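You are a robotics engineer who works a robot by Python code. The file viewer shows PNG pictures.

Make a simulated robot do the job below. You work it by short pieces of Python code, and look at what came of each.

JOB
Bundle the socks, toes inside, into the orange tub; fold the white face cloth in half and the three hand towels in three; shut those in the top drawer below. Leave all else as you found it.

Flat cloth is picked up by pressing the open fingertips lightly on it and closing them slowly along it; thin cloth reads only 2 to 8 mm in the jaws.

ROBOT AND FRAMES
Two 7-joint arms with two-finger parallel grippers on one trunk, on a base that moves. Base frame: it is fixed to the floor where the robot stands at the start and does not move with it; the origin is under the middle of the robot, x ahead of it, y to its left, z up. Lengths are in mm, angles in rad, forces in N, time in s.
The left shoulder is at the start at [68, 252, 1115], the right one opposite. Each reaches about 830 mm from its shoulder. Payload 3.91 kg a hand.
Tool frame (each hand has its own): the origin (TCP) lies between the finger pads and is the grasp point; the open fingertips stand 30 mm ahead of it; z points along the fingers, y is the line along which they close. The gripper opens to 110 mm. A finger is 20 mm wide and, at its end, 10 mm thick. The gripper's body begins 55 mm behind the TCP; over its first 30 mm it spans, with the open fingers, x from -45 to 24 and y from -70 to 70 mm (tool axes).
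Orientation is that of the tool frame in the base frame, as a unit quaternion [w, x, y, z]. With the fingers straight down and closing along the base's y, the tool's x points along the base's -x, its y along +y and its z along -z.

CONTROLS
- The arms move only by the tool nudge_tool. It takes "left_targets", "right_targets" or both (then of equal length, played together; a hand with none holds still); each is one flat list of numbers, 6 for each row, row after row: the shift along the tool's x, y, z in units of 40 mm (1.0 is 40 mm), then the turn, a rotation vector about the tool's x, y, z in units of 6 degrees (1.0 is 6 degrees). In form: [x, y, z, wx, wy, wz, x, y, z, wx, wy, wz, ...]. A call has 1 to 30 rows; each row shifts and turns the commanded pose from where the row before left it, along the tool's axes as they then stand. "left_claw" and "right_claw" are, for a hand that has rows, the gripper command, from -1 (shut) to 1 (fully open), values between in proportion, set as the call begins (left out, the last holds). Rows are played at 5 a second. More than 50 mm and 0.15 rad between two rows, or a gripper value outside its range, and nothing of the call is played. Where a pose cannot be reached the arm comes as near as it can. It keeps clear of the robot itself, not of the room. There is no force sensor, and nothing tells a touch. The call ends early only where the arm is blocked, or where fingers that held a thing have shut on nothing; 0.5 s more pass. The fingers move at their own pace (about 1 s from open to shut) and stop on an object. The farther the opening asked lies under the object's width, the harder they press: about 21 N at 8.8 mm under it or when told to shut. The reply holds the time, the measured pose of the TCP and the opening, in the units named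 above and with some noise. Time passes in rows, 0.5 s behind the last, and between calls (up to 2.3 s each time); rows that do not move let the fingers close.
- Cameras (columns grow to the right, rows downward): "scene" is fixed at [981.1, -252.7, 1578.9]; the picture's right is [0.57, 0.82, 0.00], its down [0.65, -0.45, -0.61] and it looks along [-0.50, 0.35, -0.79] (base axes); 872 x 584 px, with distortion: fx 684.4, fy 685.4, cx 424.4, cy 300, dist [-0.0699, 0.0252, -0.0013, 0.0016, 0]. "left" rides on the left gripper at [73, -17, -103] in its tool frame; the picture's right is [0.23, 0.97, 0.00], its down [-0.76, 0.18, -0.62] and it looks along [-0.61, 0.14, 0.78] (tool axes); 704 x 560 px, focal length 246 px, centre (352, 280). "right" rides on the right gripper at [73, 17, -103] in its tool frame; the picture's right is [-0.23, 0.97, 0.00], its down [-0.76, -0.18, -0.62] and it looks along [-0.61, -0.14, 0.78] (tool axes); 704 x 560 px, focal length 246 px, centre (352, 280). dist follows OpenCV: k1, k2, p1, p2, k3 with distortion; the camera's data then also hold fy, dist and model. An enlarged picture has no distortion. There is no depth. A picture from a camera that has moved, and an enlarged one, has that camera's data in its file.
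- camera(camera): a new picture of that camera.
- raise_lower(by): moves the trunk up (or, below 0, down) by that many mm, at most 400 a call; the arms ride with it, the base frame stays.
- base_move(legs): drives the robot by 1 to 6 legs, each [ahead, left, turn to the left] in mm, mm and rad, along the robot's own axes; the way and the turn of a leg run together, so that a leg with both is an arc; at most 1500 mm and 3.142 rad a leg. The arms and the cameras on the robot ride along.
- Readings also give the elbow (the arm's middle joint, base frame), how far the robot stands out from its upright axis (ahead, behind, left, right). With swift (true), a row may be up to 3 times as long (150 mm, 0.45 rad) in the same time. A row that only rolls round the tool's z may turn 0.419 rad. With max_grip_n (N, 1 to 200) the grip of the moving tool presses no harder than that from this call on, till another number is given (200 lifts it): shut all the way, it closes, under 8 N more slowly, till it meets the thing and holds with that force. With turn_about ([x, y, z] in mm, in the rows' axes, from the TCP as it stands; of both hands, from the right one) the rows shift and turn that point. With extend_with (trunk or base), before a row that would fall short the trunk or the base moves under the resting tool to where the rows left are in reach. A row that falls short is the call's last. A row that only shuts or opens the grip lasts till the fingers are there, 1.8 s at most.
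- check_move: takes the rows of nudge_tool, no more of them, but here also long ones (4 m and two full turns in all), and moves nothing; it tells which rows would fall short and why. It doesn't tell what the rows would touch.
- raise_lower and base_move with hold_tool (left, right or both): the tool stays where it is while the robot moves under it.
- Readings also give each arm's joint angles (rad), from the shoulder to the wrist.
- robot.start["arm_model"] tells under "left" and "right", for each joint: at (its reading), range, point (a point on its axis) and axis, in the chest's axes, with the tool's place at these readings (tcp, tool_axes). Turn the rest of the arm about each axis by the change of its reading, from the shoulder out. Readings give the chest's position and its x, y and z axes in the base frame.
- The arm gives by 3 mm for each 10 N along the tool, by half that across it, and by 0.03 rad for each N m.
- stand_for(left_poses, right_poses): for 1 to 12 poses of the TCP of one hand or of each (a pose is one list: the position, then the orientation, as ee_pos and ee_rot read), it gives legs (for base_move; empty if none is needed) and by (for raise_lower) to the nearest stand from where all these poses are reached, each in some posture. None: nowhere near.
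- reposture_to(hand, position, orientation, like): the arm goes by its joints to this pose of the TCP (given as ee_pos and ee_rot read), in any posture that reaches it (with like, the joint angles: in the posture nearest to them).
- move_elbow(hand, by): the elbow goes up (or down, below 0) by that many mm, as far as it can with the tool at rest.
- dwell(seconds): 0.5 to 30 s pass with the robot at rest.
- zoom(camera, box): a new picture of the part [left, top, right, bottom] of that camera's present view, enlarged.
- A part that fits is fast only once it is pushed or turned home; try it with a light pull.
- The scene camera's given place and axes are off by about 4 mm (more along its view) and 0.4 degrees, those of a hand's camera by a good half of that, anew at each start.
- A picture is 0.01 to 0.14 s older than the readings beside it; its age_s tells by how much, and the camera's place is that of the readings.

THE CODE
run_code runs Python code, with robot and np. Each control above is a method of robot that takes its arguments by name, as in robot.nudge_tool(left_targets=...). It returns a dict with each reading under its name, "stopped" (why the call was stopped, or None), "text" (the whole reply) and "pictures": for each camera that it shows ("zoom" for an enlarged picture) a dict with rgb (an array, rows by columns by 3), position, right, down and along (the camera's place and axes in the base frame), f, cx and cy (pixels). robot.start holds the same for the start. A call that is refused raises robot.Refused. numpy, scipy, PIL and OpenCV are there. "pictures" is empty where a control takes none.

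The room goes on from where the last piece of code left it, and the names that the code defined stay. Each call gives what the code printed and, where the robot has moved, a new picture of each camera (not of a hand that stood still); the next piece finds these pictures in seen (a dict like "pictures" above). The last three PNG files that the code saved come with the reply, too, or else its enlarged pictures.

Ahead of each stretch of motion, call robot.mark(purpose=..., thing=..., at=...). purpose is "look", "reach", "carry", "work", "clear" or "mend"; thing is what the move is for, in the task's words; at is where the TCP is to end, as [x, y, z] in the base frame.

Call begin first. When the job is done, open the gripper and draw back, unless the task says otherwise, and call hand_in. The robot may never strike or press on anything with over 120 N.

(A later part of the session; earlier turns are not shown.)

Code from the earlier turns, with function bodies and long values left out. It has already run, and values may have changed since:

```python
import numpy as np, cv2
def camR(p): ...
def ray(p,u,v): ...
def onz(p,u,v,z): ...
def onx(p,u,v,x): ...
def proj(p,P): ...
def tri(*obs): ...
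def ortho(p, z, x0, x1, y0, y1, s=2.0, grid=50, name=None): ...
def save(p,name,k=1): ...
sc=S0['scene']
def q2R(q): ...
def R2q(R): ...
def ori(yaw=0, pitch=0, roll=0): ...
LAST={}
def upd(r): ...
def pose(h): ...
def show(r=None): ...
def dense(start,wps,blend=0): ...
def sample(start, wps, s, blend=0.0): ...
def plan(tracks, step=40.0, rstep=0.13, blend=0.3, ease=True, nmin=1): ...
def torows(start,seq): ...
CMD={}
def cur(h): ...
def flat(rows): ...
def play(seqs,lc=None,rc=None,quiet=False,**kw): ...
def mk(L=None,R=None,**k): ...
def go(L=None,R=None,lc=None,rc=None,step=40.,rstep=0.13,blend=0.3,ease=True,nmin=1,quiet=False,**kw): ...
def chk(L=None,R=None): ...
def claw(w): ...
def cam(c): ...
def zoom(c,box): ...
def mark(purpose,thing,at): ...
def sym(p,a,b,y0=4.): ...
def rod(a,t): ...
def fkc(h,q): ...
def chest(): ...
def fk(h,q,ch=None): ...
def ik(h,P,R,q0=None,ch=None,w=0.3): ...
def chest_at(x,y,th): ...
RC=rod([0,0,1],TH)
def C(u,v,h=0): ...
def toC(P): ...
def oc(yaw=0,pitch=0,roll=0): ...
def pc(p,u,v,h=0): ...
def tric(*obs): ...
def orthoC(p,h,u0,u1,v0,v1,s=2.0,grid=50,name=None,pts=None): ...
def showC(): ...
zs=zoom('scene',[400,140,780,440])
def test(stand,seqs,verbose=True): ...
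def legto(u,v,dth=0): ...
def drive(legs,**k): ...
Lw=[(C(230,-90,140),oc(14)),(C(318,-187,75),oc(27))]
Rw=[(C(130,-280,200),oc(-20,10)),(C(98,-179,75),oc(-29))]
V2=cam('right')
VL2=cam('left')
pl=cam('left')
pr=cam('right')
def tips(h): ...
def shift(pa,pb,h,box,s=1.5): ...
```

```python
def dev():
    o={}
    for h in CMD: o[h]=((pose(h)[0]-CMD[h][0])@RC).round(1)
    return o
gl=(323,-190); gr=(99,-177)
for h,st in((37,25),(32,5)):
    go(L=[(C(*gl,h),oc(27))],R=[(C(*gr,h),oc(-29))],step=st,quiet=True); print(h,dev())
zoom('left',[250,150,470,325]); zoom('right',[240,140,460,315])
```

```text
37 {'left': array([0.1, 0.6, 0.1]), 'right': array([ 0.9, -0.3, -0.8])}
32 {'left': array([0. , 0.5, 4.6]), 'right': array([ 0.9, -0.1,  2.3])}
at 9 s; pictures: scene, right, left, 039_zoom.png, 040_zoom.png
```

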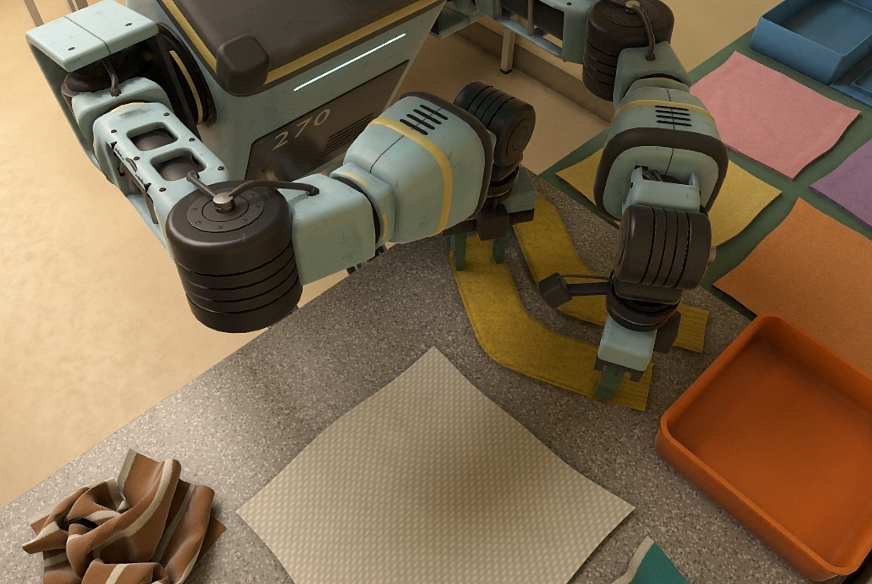

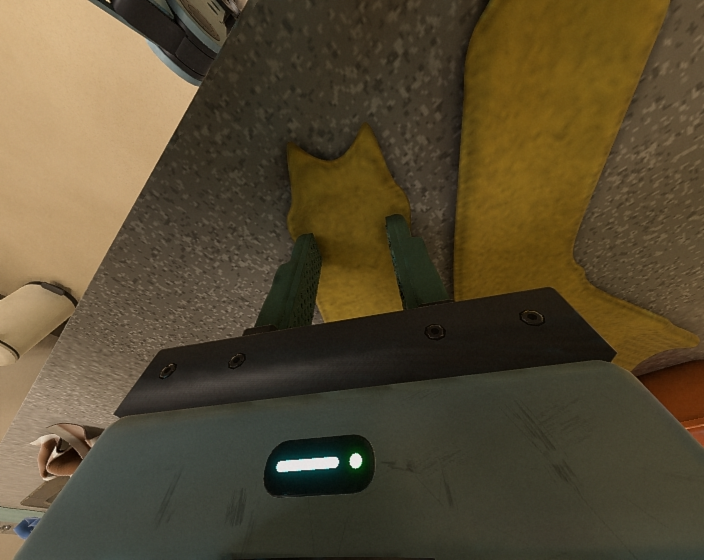

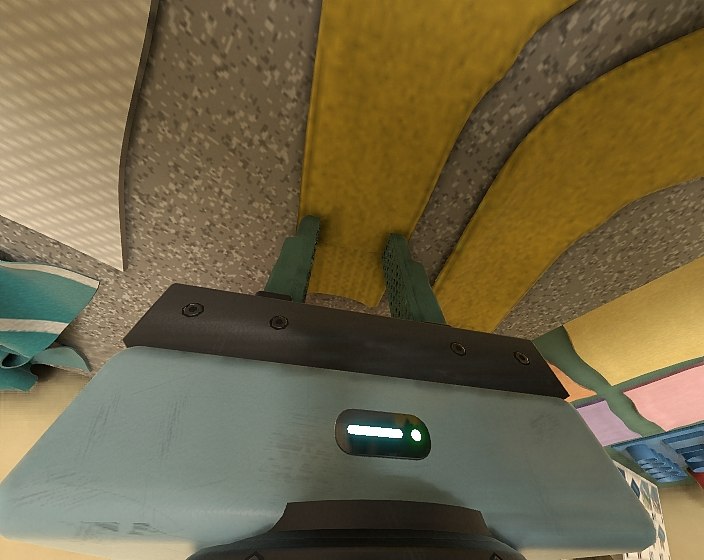

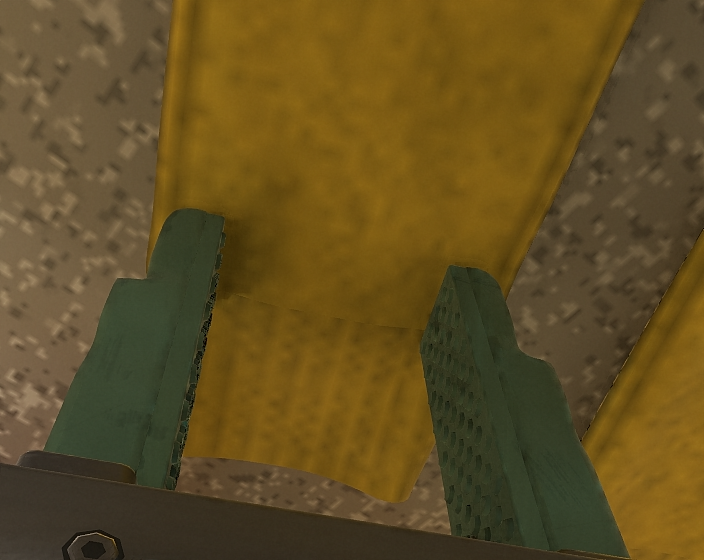

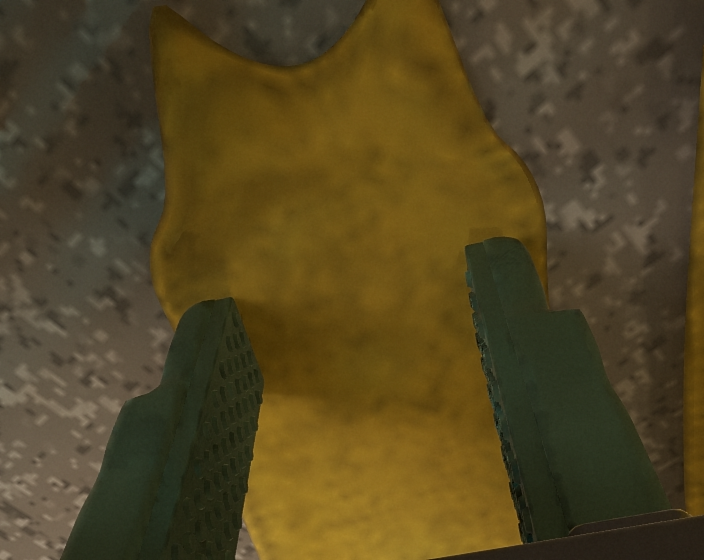

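```python
r=go(L=[(C(*gl,35.5),oc(27))],R=[(C(*gr,33.5),oc(-29))],lc=-1,rc=-1,nmin=5,max_grip_n=7.5,quiet=True); print(dev(),LAST['t']); showC()
zoom('left',[250,150,470,325]); zoom('right',[240,140,460,315])
```

```text
{'left': array([-0.4,  0.3,  1.3]), 'right': array([1.2, 0.4, 1. ])} 12.7
left TCP [ 322.6 -189.7   36.8] tip [ 322.7 -189.6    6.8] w 4.4
right TCP [ 100.2 -176.6   34.5] tip [ 100.3 -176.7    4.5] w 4.6
base [-289.1 -192.5] -0.003
at 13 s; pictures: scene, right, left, 043_zoom.png, 044_zoom.png
```

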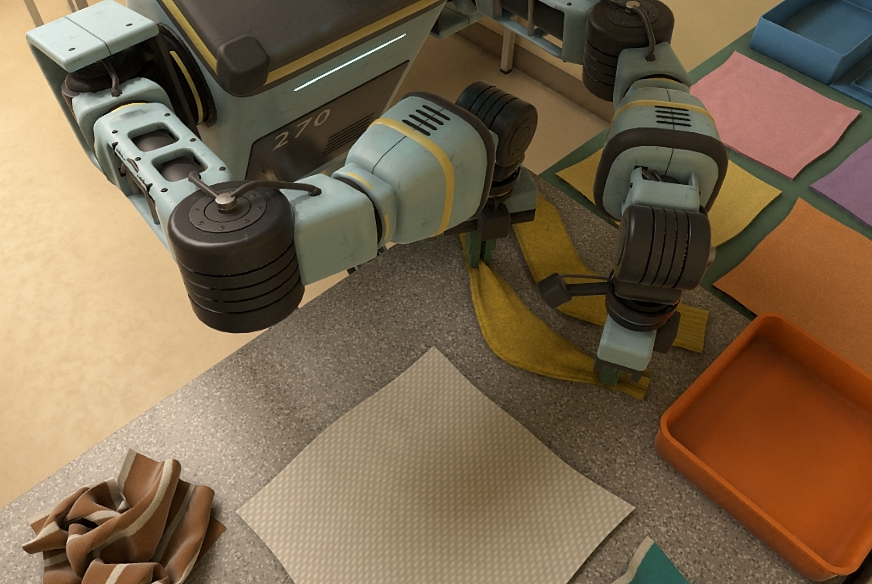

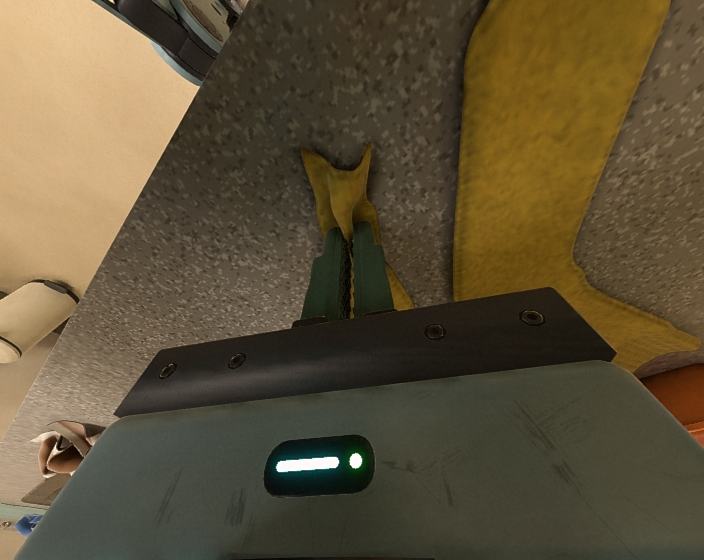

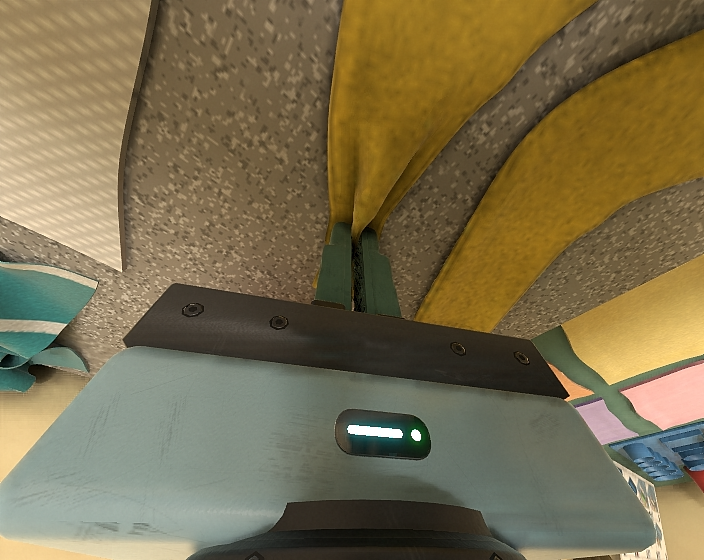

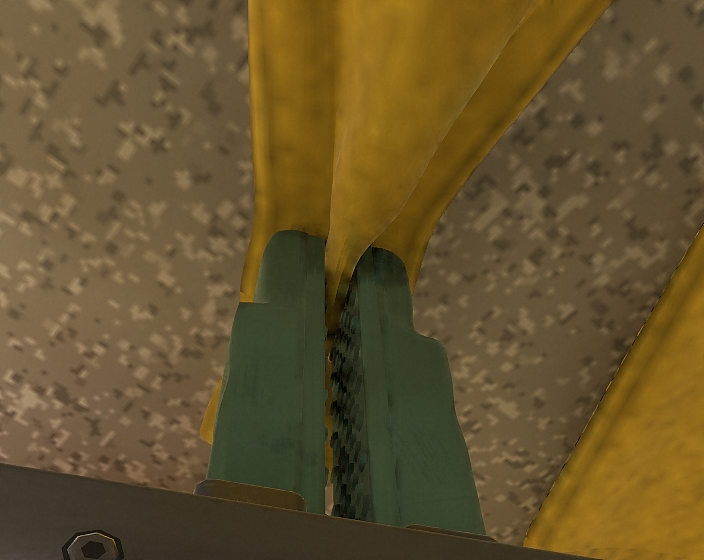

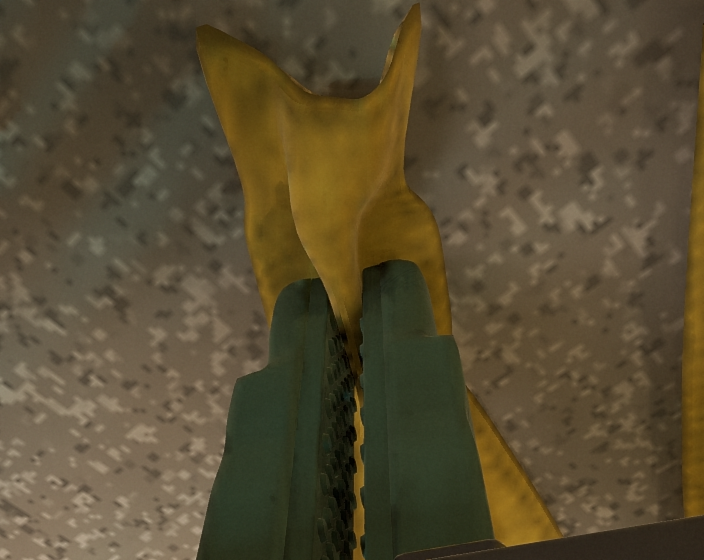

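```python
mark('carry','socks',C(gl[0],gl[1]+110,42))
r=go(L=[(C(gl[0],gl[1]+5,110),oc(27)),(C(gl[0],gl[1]+70,125),oc(27))],R=[(C(gr[0],gr[1]+5,110),oc(-29)),(C(gr[0],gr[1]+70,125),oc(-29))],step=25,lc=-1,rc=-1,max_grip_n=20,quiet=True); showC()
z=zoom('scene',[400,140,780,440])
```

```text
left TCP [ 323.2 -118.9  124.5] tip [ 323.3 -118.9   94.5] w 3.7
right TCP [  99.5 -106.9  125.1] tip [  99.5 -107.1   95.1] w 4.0
base [-289.1 -192.5] -0.003
at 15 s; pictures: scene, right, left, 047_zoom.png
```

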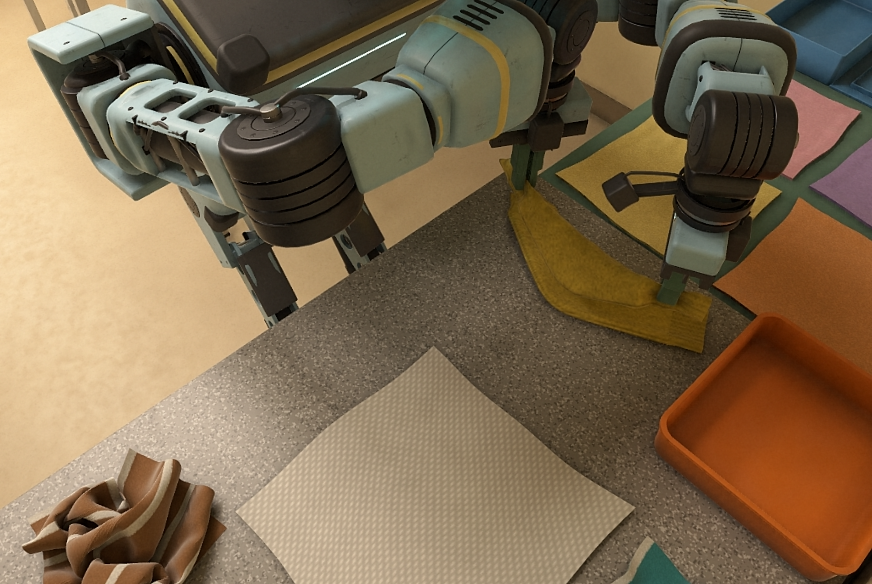

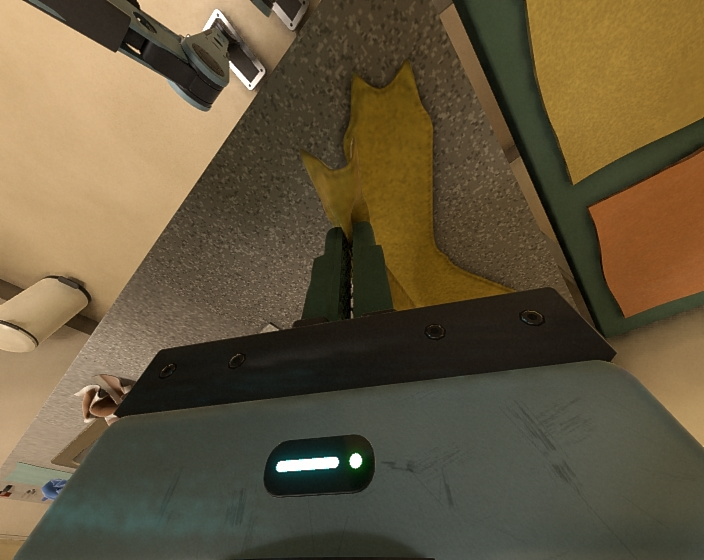

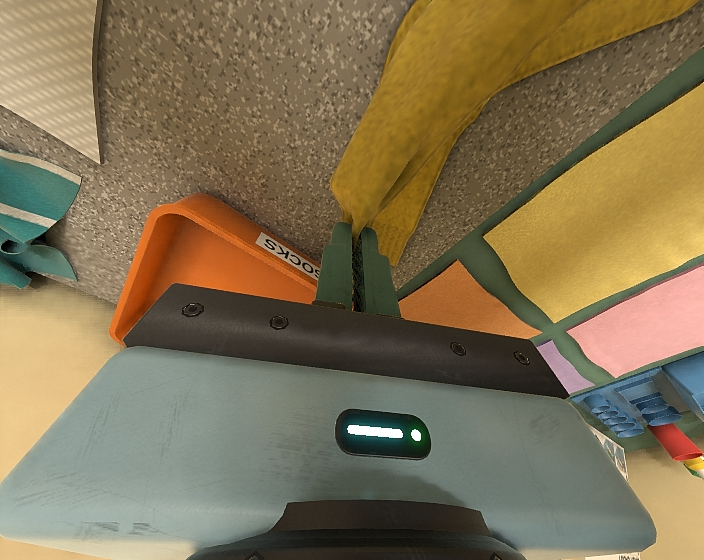

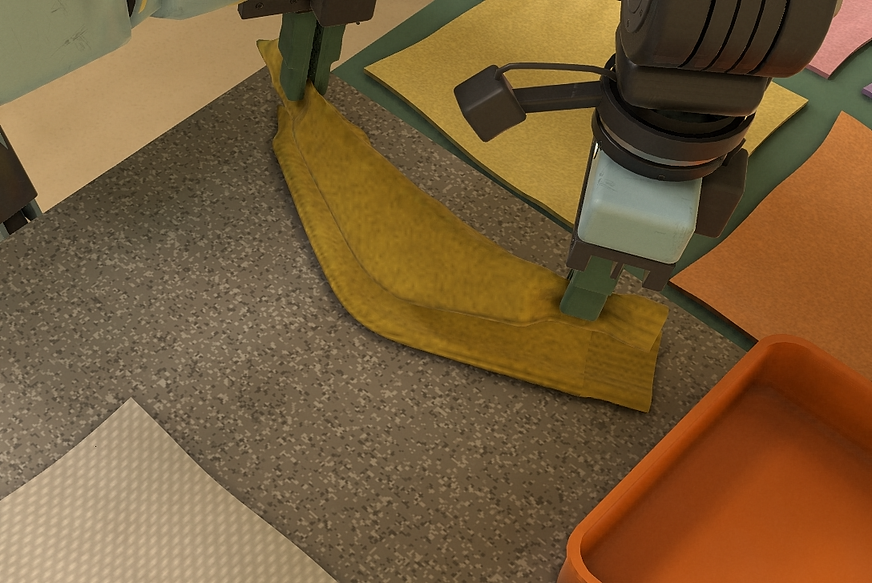

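```python
r=go(L=[(C(gl[0],gl[1]+78,85),oc(27)),(C(gl[0],gl[1]+108,55),oc(27)),(C(gl[0],gl[1]+110,41.5),oc(27))],R=[(C(gr[0],gr[1]+78,85),oc(-29)),(C(gr[0],gr[1]+108,55),oc(-29)),(C(gr[0],gr[1]+110,39.5),oc(-29))],step=18,quiet=True); print(dev()); showC()
z=zoom('scene',[400,140,780,440])
```

```text
{'left': array([ 0.5, -0.1, -0.4]), 'right': array([ 0.9, -0. , -0.6])}
left TCP [323.5 -80.1  41.1] tip [323.6 -80.   11.1] w 3.7
right TCP [ 99.9 -67.   38.9] tip [ 99.9 -67.1   8.9] w 4.0
base [-289.1 -192.5] -0.003
at 17 s; pictures: scene, right, left, 050_zoom.png
```

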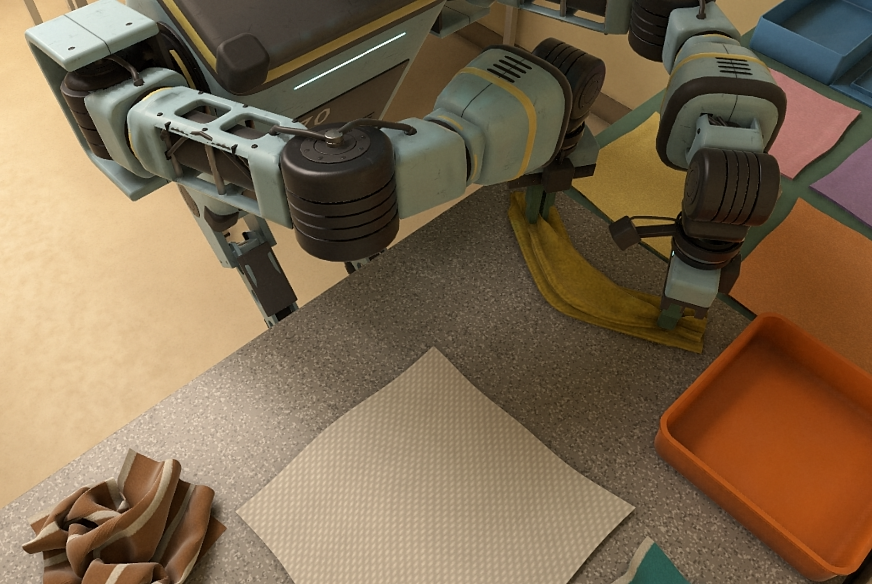

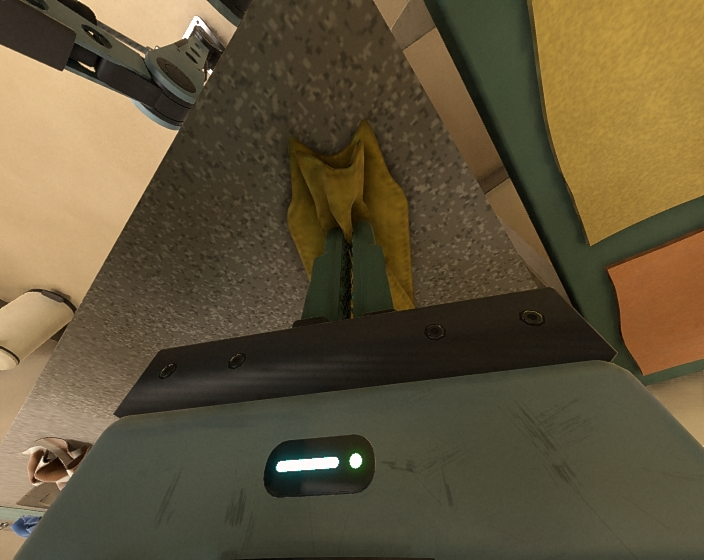

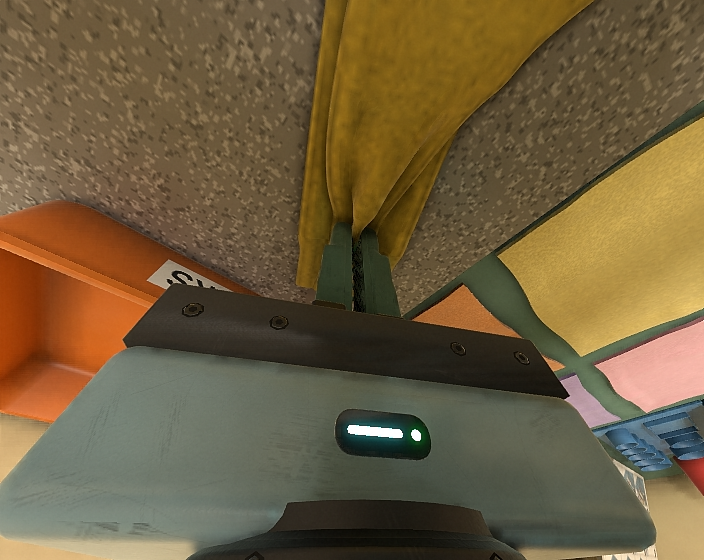

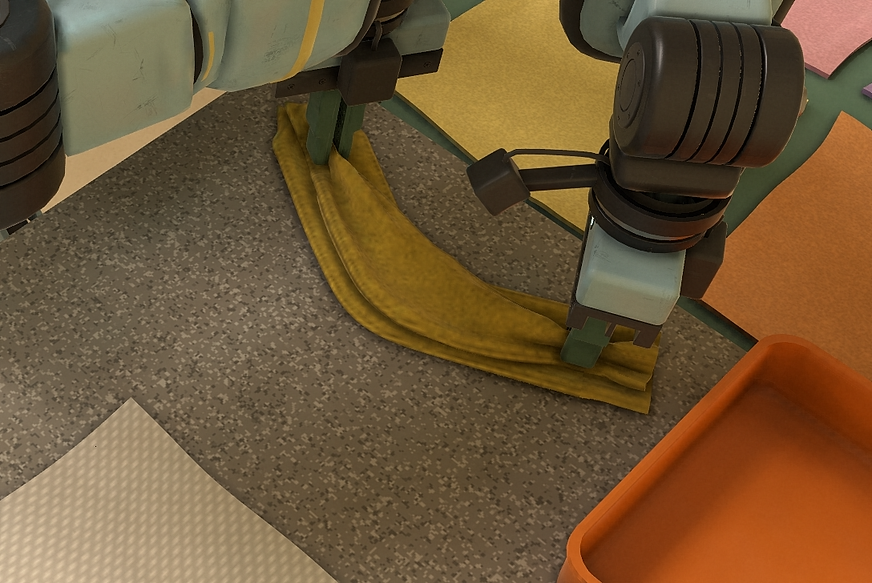

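```python
mark('clear','socks',C(330,60,170))
r=go(L=[(C(gl[0],gl[1]+110,40.5),oc(27))],R=[(C(gr[0],gr[1]+110,38.5),oc(-29))],lc=claw(48),rc=claw(48),nmin=2,quiet=True); print(dev())
mark('reach','socks',C(72,-55,35))
Lw=[(C(323,-76,95),oc(20)),(C(325,50,170),oc(-45))]; Rw=[(C(97,-66,80),oc(-22)),(C(75,-57,80),oc(61))]
r=go(L=Lw,R=Rw,lc=claw(55),rc=claw(55),quiet=True); show(); showC()
z=zoom('scene',[400,140,780,440]); pr=cam('right'); orthoC(z,9,0,420,-230,20,s=2.2,name='a.png'); orthoC(pr,8,-20,230,-200,50,s=2.5,name='b.png',pts=tips('right'))
```

```text
{'left': array([ 0.4, -0.2, -0.3]), 'right': array([ 1.1, -0. , -0.3])}
left [ 742.6  388.  1078.1] z [-0. -0. -1.] y [ 0.61  0.79 -0.  ] w 55.2 q [2.328, 0.543, -1.548, 1.169, 1.719, -1.801, -0.143] elb [468.1, 507.9, 1194.0]
right [510.8 248.5 988.2] z [ 0. -0. -1.] y [-0.93  0.36 -0.  ] w 55.0 q [2.229, -0.152, -1.531, 1.587, -1.412, 1.587, -2.463] elb [575.0, -53.2, 1168.9]
t 25.3 stopped None base [166.8, 64.7, 0.133] chest [217.1, 72.2, 1125.8] trunk [-380.0, 134.0]
left TCP [325.1  50.  169.1] tip [325.1  49.9 139.1] w 55.2
right TCP [ 76.6 -56.9  79.2] tip [ 76.6 -56.9  49.2] w 55.0
base [-289.1 -192.5] -0.003
at 25 s; pictures: scene, right, left, a.png, b.png
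```

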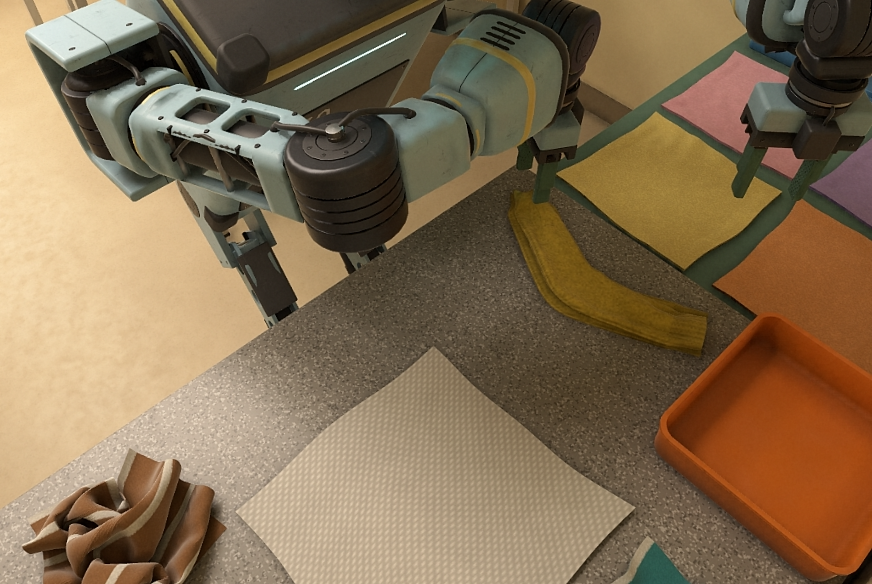

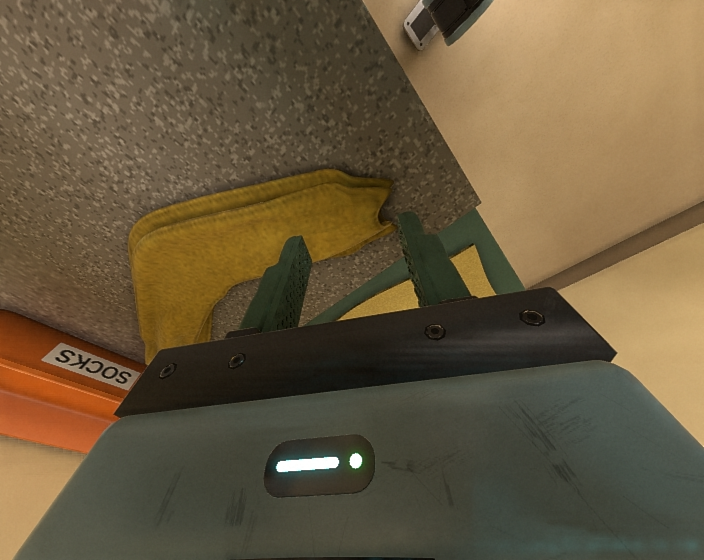

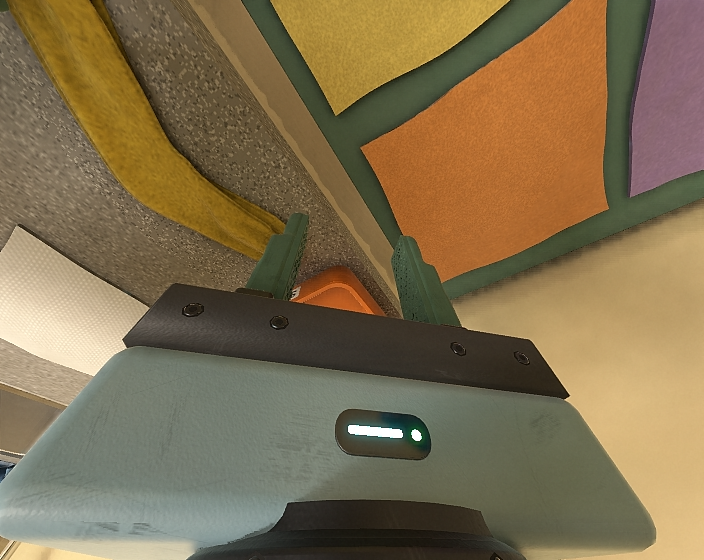

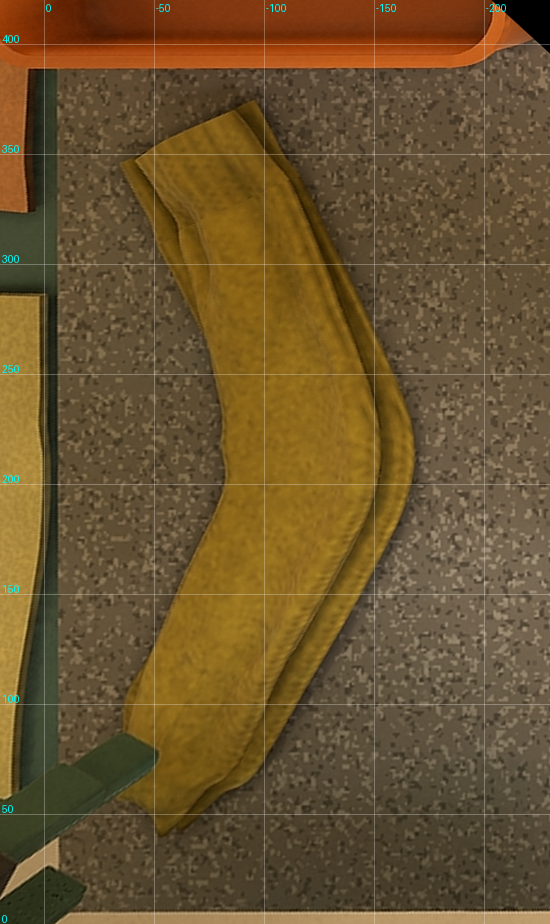

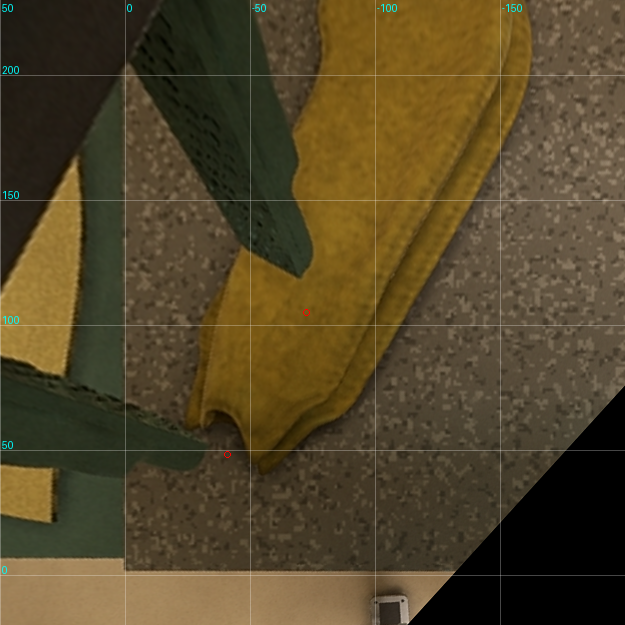

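```python
def T(u,v,h,yaw=0,pitch=0,roll=0):
    R=oc(yaw,pitch,roll); return (C(u,v,h)-R.apply([0,0,30]),R)
go(R=[T(74,-55,12,61,0,-4)],step=25,quiet=True)
go(R=[T(74,-55,2.5,61,0,-4)],step=6,quiet=True); print(dev()); showC()
zoom('right',[240,140,460,315])
```

```text
{'left': array([ 0.2, -0.1, -0.6]), 'right': array([0.8, 0. , 2.7])}
left TCP [325.2  49.9 169.4] tip [325.2  49.8 139.4] w 55.2
right TCP [ 73.  -54.   35.1] tip [ 74.7 -54.9   5.2] w 55.0
base [-289.1 -192.5] -0.003
at 27 s; pictures: scene, right, 059_zoom.png
```

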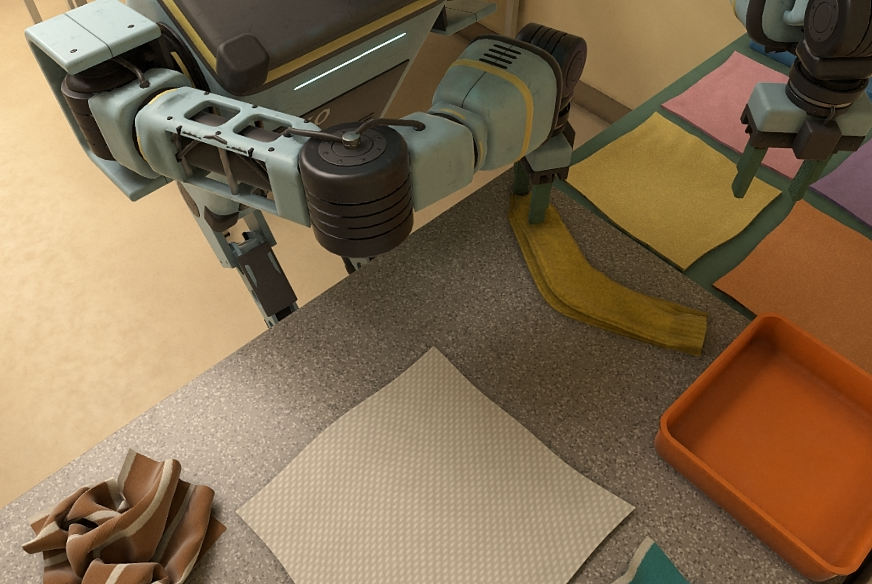

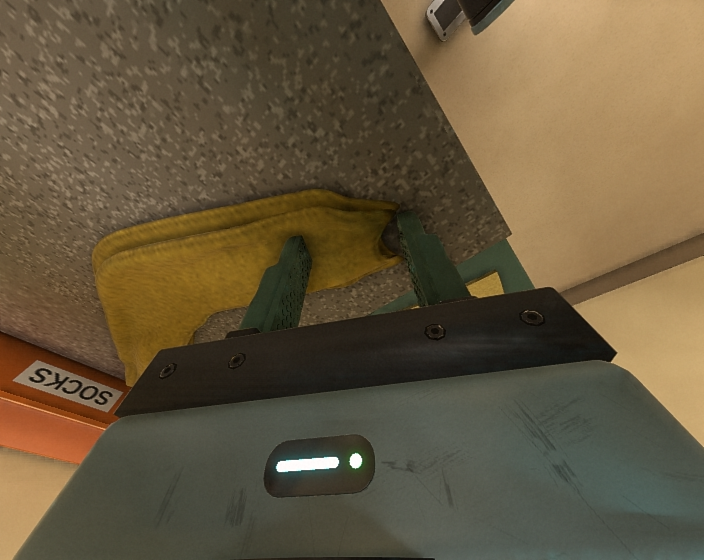

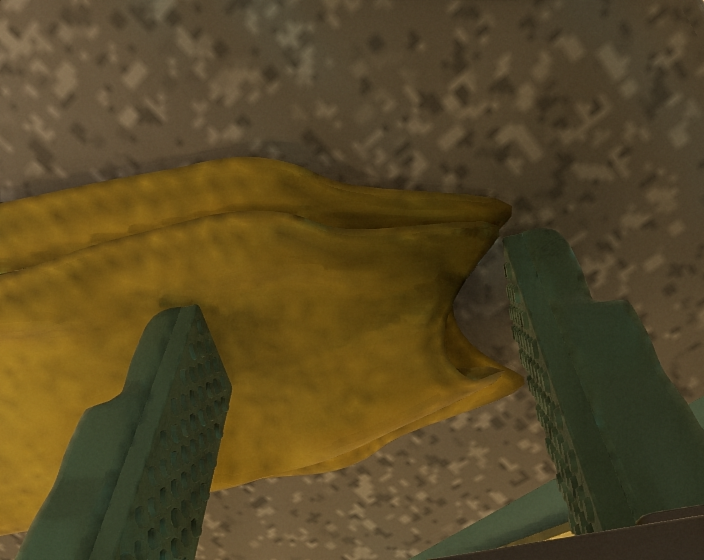

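```python
mark('work','socks',C(89,-63,36))
t0=LAST['t']
go(R=[T(89,-63,5.5,61,0,-4)],rc=-1,nmin=7,max_grip_n=7.5,ease=False,quiet=True); print(dev(),LAST['t']-t0); showC()
zoom('right',[240,140,460,315])
```

```text
{'left': array([ 0.6,  0.1, -0.8]), 'right': array([ 1.4, -0.6, -0.1])} 1.8999999999999986
left TCP [325.6  50.1 169.2] tip [325.5  50.2 139.2] w 55.2
right TCP [ 88.6 -62.5  35.3] tip [ 90.4 -63.6   5.4] w 31.5
base [-289.1 -192.5] -0.003
at 29 s; pictures: scene, right, 062_zoom.png
```

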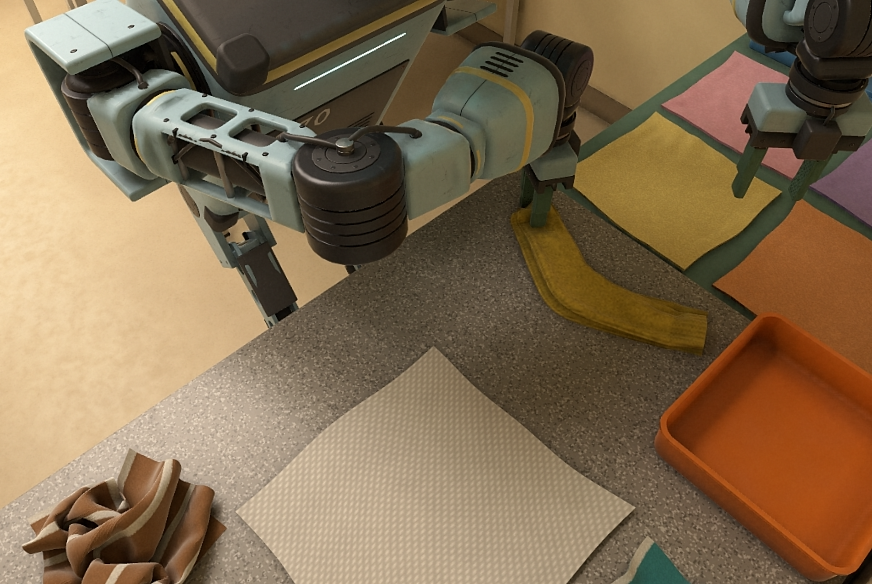

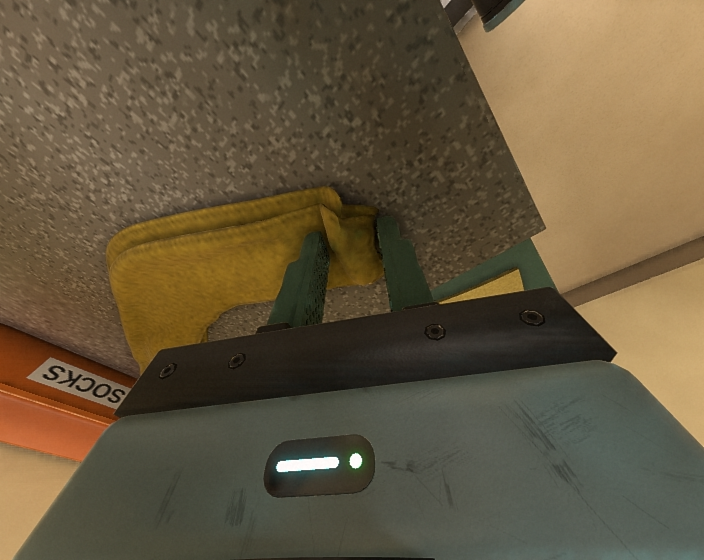

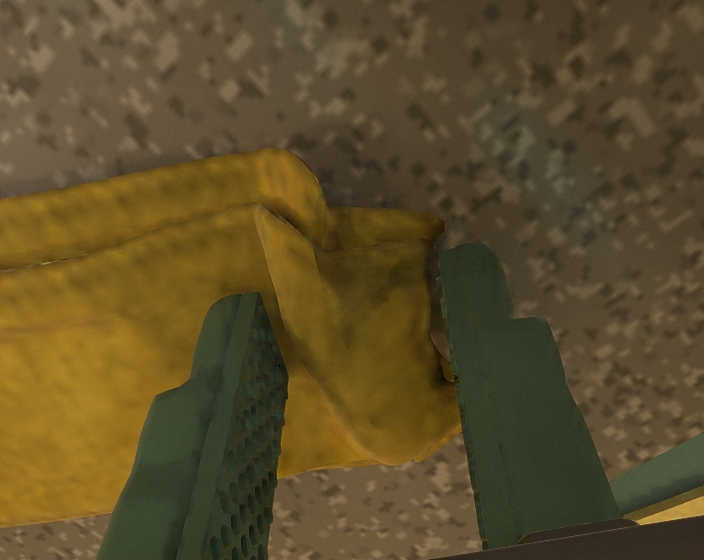

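```python
def grip(lc=None,rc=None,n=1,**k):
    a={}
    if lc is not None: a['left_targets']=[0.]*6*n; a['left_claw']=lc
    if rc is not None: a['right_targets']=[0.]*6*n; a['right_claw']=rc
    r=upd(robot.nudge_tool(**a,**k)); print('grip',LAST['left_gripper_width'],LAST['right_gripper_width'],r['stopped'],LAST['t']); return r
grip(rc=-1,max_grip_n=20); print(dev())
zoom('right',[240,140,460,315]); zoom('scene',[470,150,620,290])
```

```text
grip 55.2 6.4 None 29.7
{'left': array([ 0.5,  0.2, -0.9]), 'right': array([ 1.8, -0.7,  0.4])}
at 30 s; pictures: scene, right, 065_zoom.png, 066_zoom.png
```

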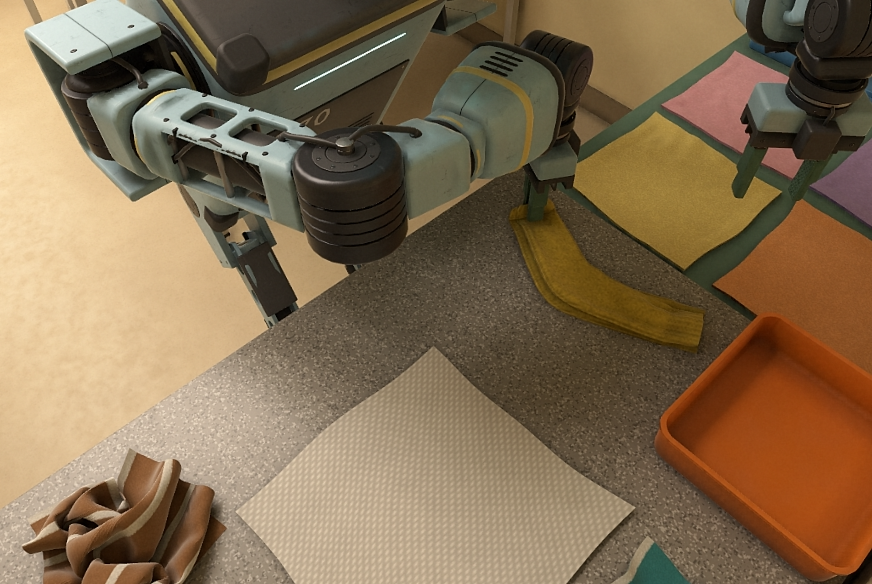

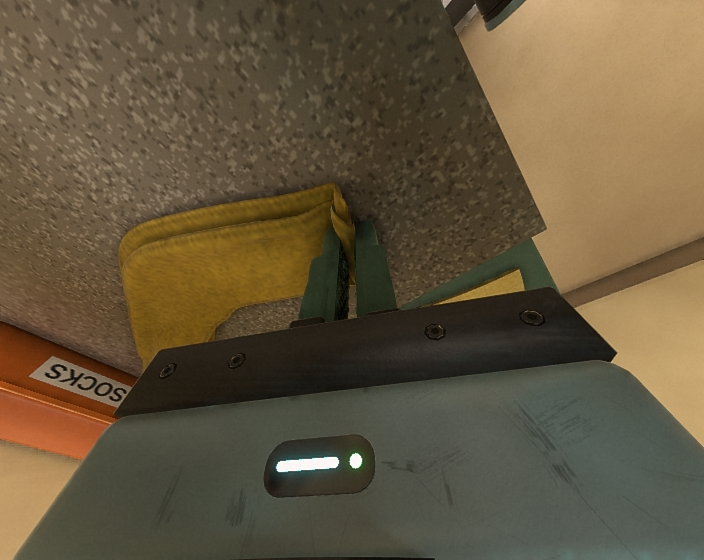

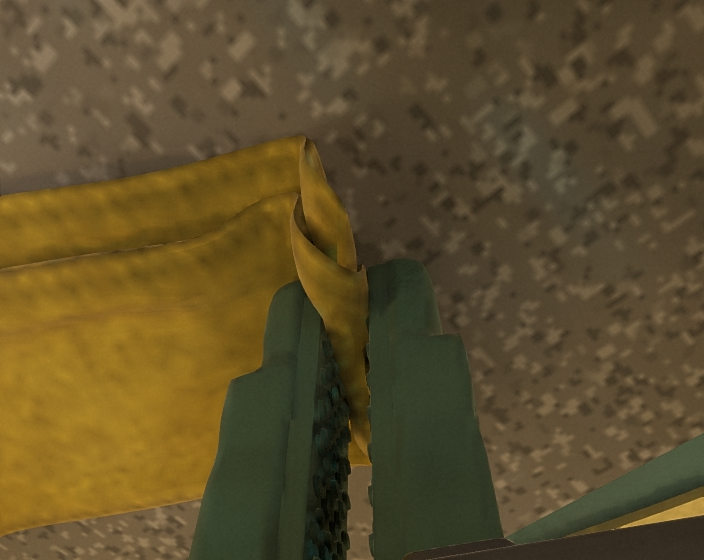

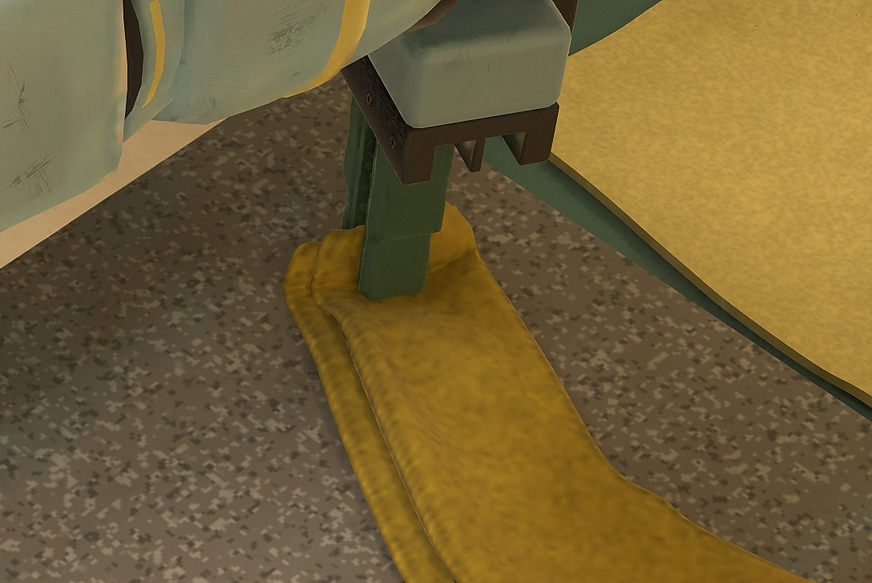

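```python
Rw=[T(102,-71,42,61,0,0),T(140,-91,62,65,0,10),T(180,-101,48,72,0,20),T(198,-104,22,76,0,25)]
c=chk(R=Rw)
if 'every row' in c['text']:
    mark('work','socks',Rw[-1][0])
    go(R=Rw,step=16,blend=0.5,quiet=True); showC(); print(dev())
    zoom('scene',[470,170,740,380])
```

```text
right hand would fall short: row 3, 4 (row 3: joint 7 at its end (1 is at the shoulder); short by 17.0 mm and 0.07 rad; another posture of the arm reaches the last pose; with extend_with the robot looks for a place from which the rows are in reach)
at 30 s; pictures: scene
```

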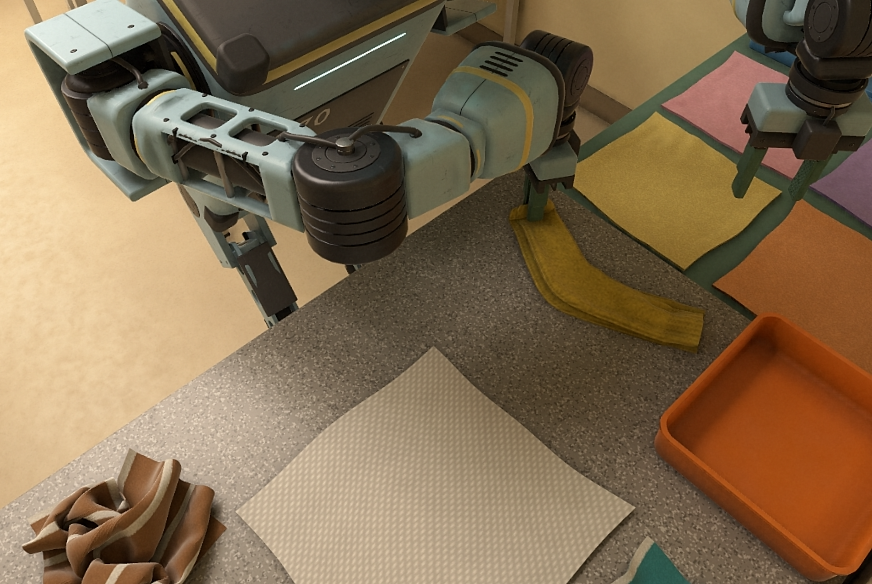

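```python
Rw=[T(102,-71,42,61,0,0),T(140,-91,62,61,0,6),T(180,-102,48,61,0,12),T(198,-106,22,61,0,15)]
c=chk(R=Rw)
if 'every row' in c['text']:
    mark('work','socks',Rw[-1][0])
    go(R=Rw,step=16,blend=0.5,quiet=True); show(); showC(); print(dev())
    zoom('scene',[470,170,740,380])
```

```text
every row is in reach
left [ 743.   388.4 1078. ] z [-0.  0. -1.] y [ 0.61  0.79 -0.  ] w 55.2 q [2.328, 0.541, -1.548, 1.168, 1.719, -1.801, -0.143] elb [469.2, 507.8, 1194.1]
right [646.2 213.2 959.4] z [-0.24  0.09 -0.97] y [-0.9   0.35  0.25] w 6.2 q [2.07, -0.012, -1.485, 1.199, -1.346, 1.609, -2.983] elb [593.1, -96.0, 1120.0]
t 32.4 stopped None base [166.8, 64.7, 0.133] chest [217.2, 72.4, 1125.8] trunk [-380.0, 134.0]
left TCP [325.6  50.3 169. ] tip [325.5  50.4 139. ] w 55.2
right TCP [ 206.  -110.2   50.4] tip [ 199.3 -106.4   21.4] w 6.2
base [-289.1 -192.5] -0.003
{'left': array([ 0.6,  0.3, -1. ]), 'right': array([ 1.2, -0.4, -0.6])}
at 32 s; pictures: scene, right, 072_zoom.png
```

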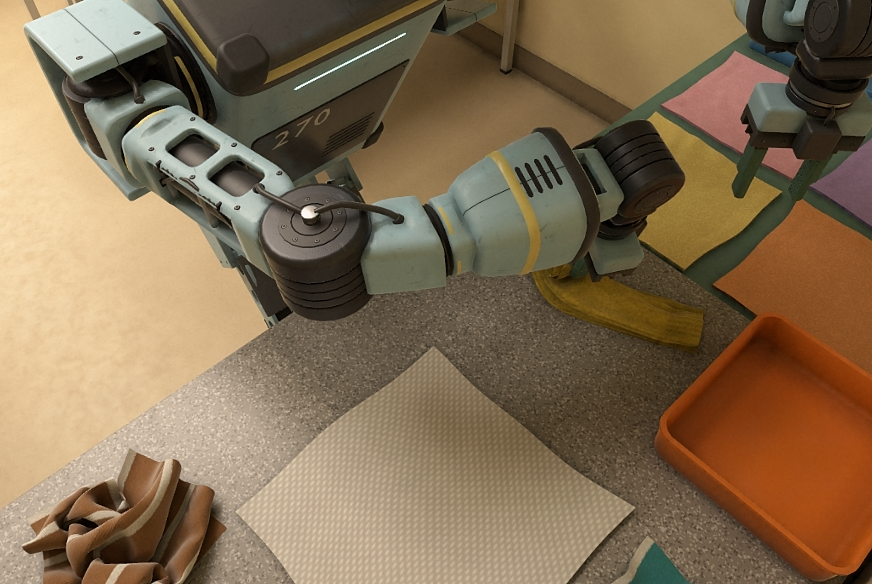

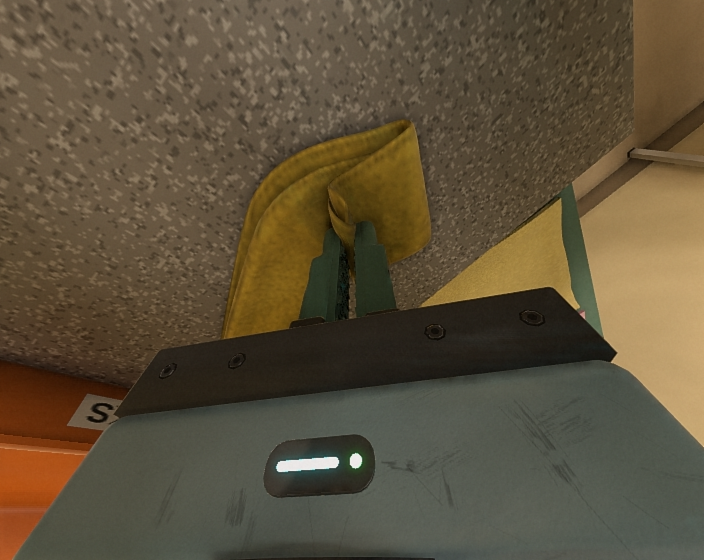

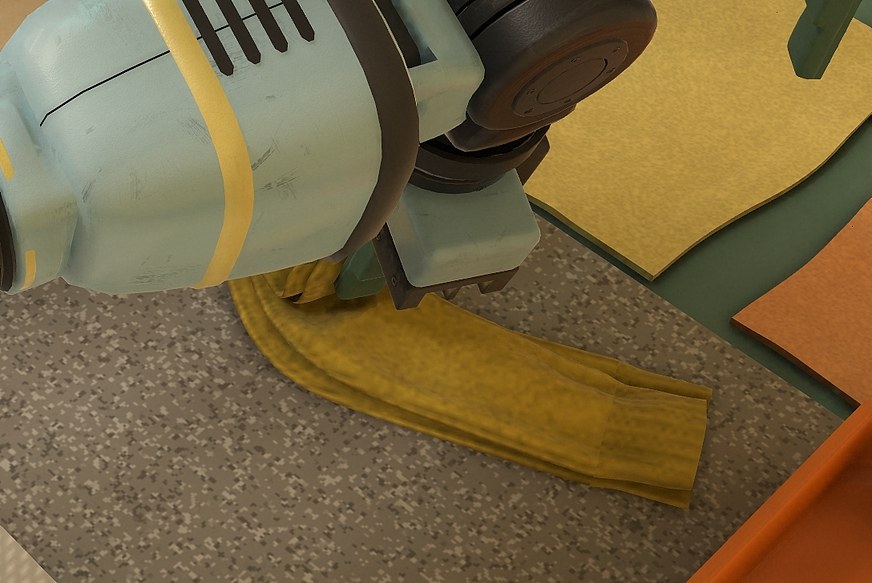

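```python
mark('clear','socks',C(150,-380,170))
grip(rc=claw(45))
go(R=[T(206,-110,60,58,0,10),T(190,-200,125,40,0,0),T(150,-380,140,15,0,0)],L=[(cur('left')[0],cur('left')[1]),T(330,10,130,-52),T(338,-72,60,-63,0,4)],lc=claw(50),quiet=True); showC()
z=zoom('scene',[470,170,740,380]); pl=cam('left'); orthoC(z,9,100,420,-230,20,s=2.5,name='a.png'); orthoC(pl,8,120,430,-220,30,s=2.5,name='b.png',pts=tips('left'))
```

```text
grip 55.2 45.1 None 33.2
left TCP [336.7 -72.9  88.6] tip [338.4 -71.8  58.7] w 50.2
right TCP [ 151.  -379.7  169.5] tip [ 150.8 -379.7  139.5] w 45.1
base [-289.1 -192.5] -0.003
at 36 s; pictures: scene, right, left, a.png, b.png
```

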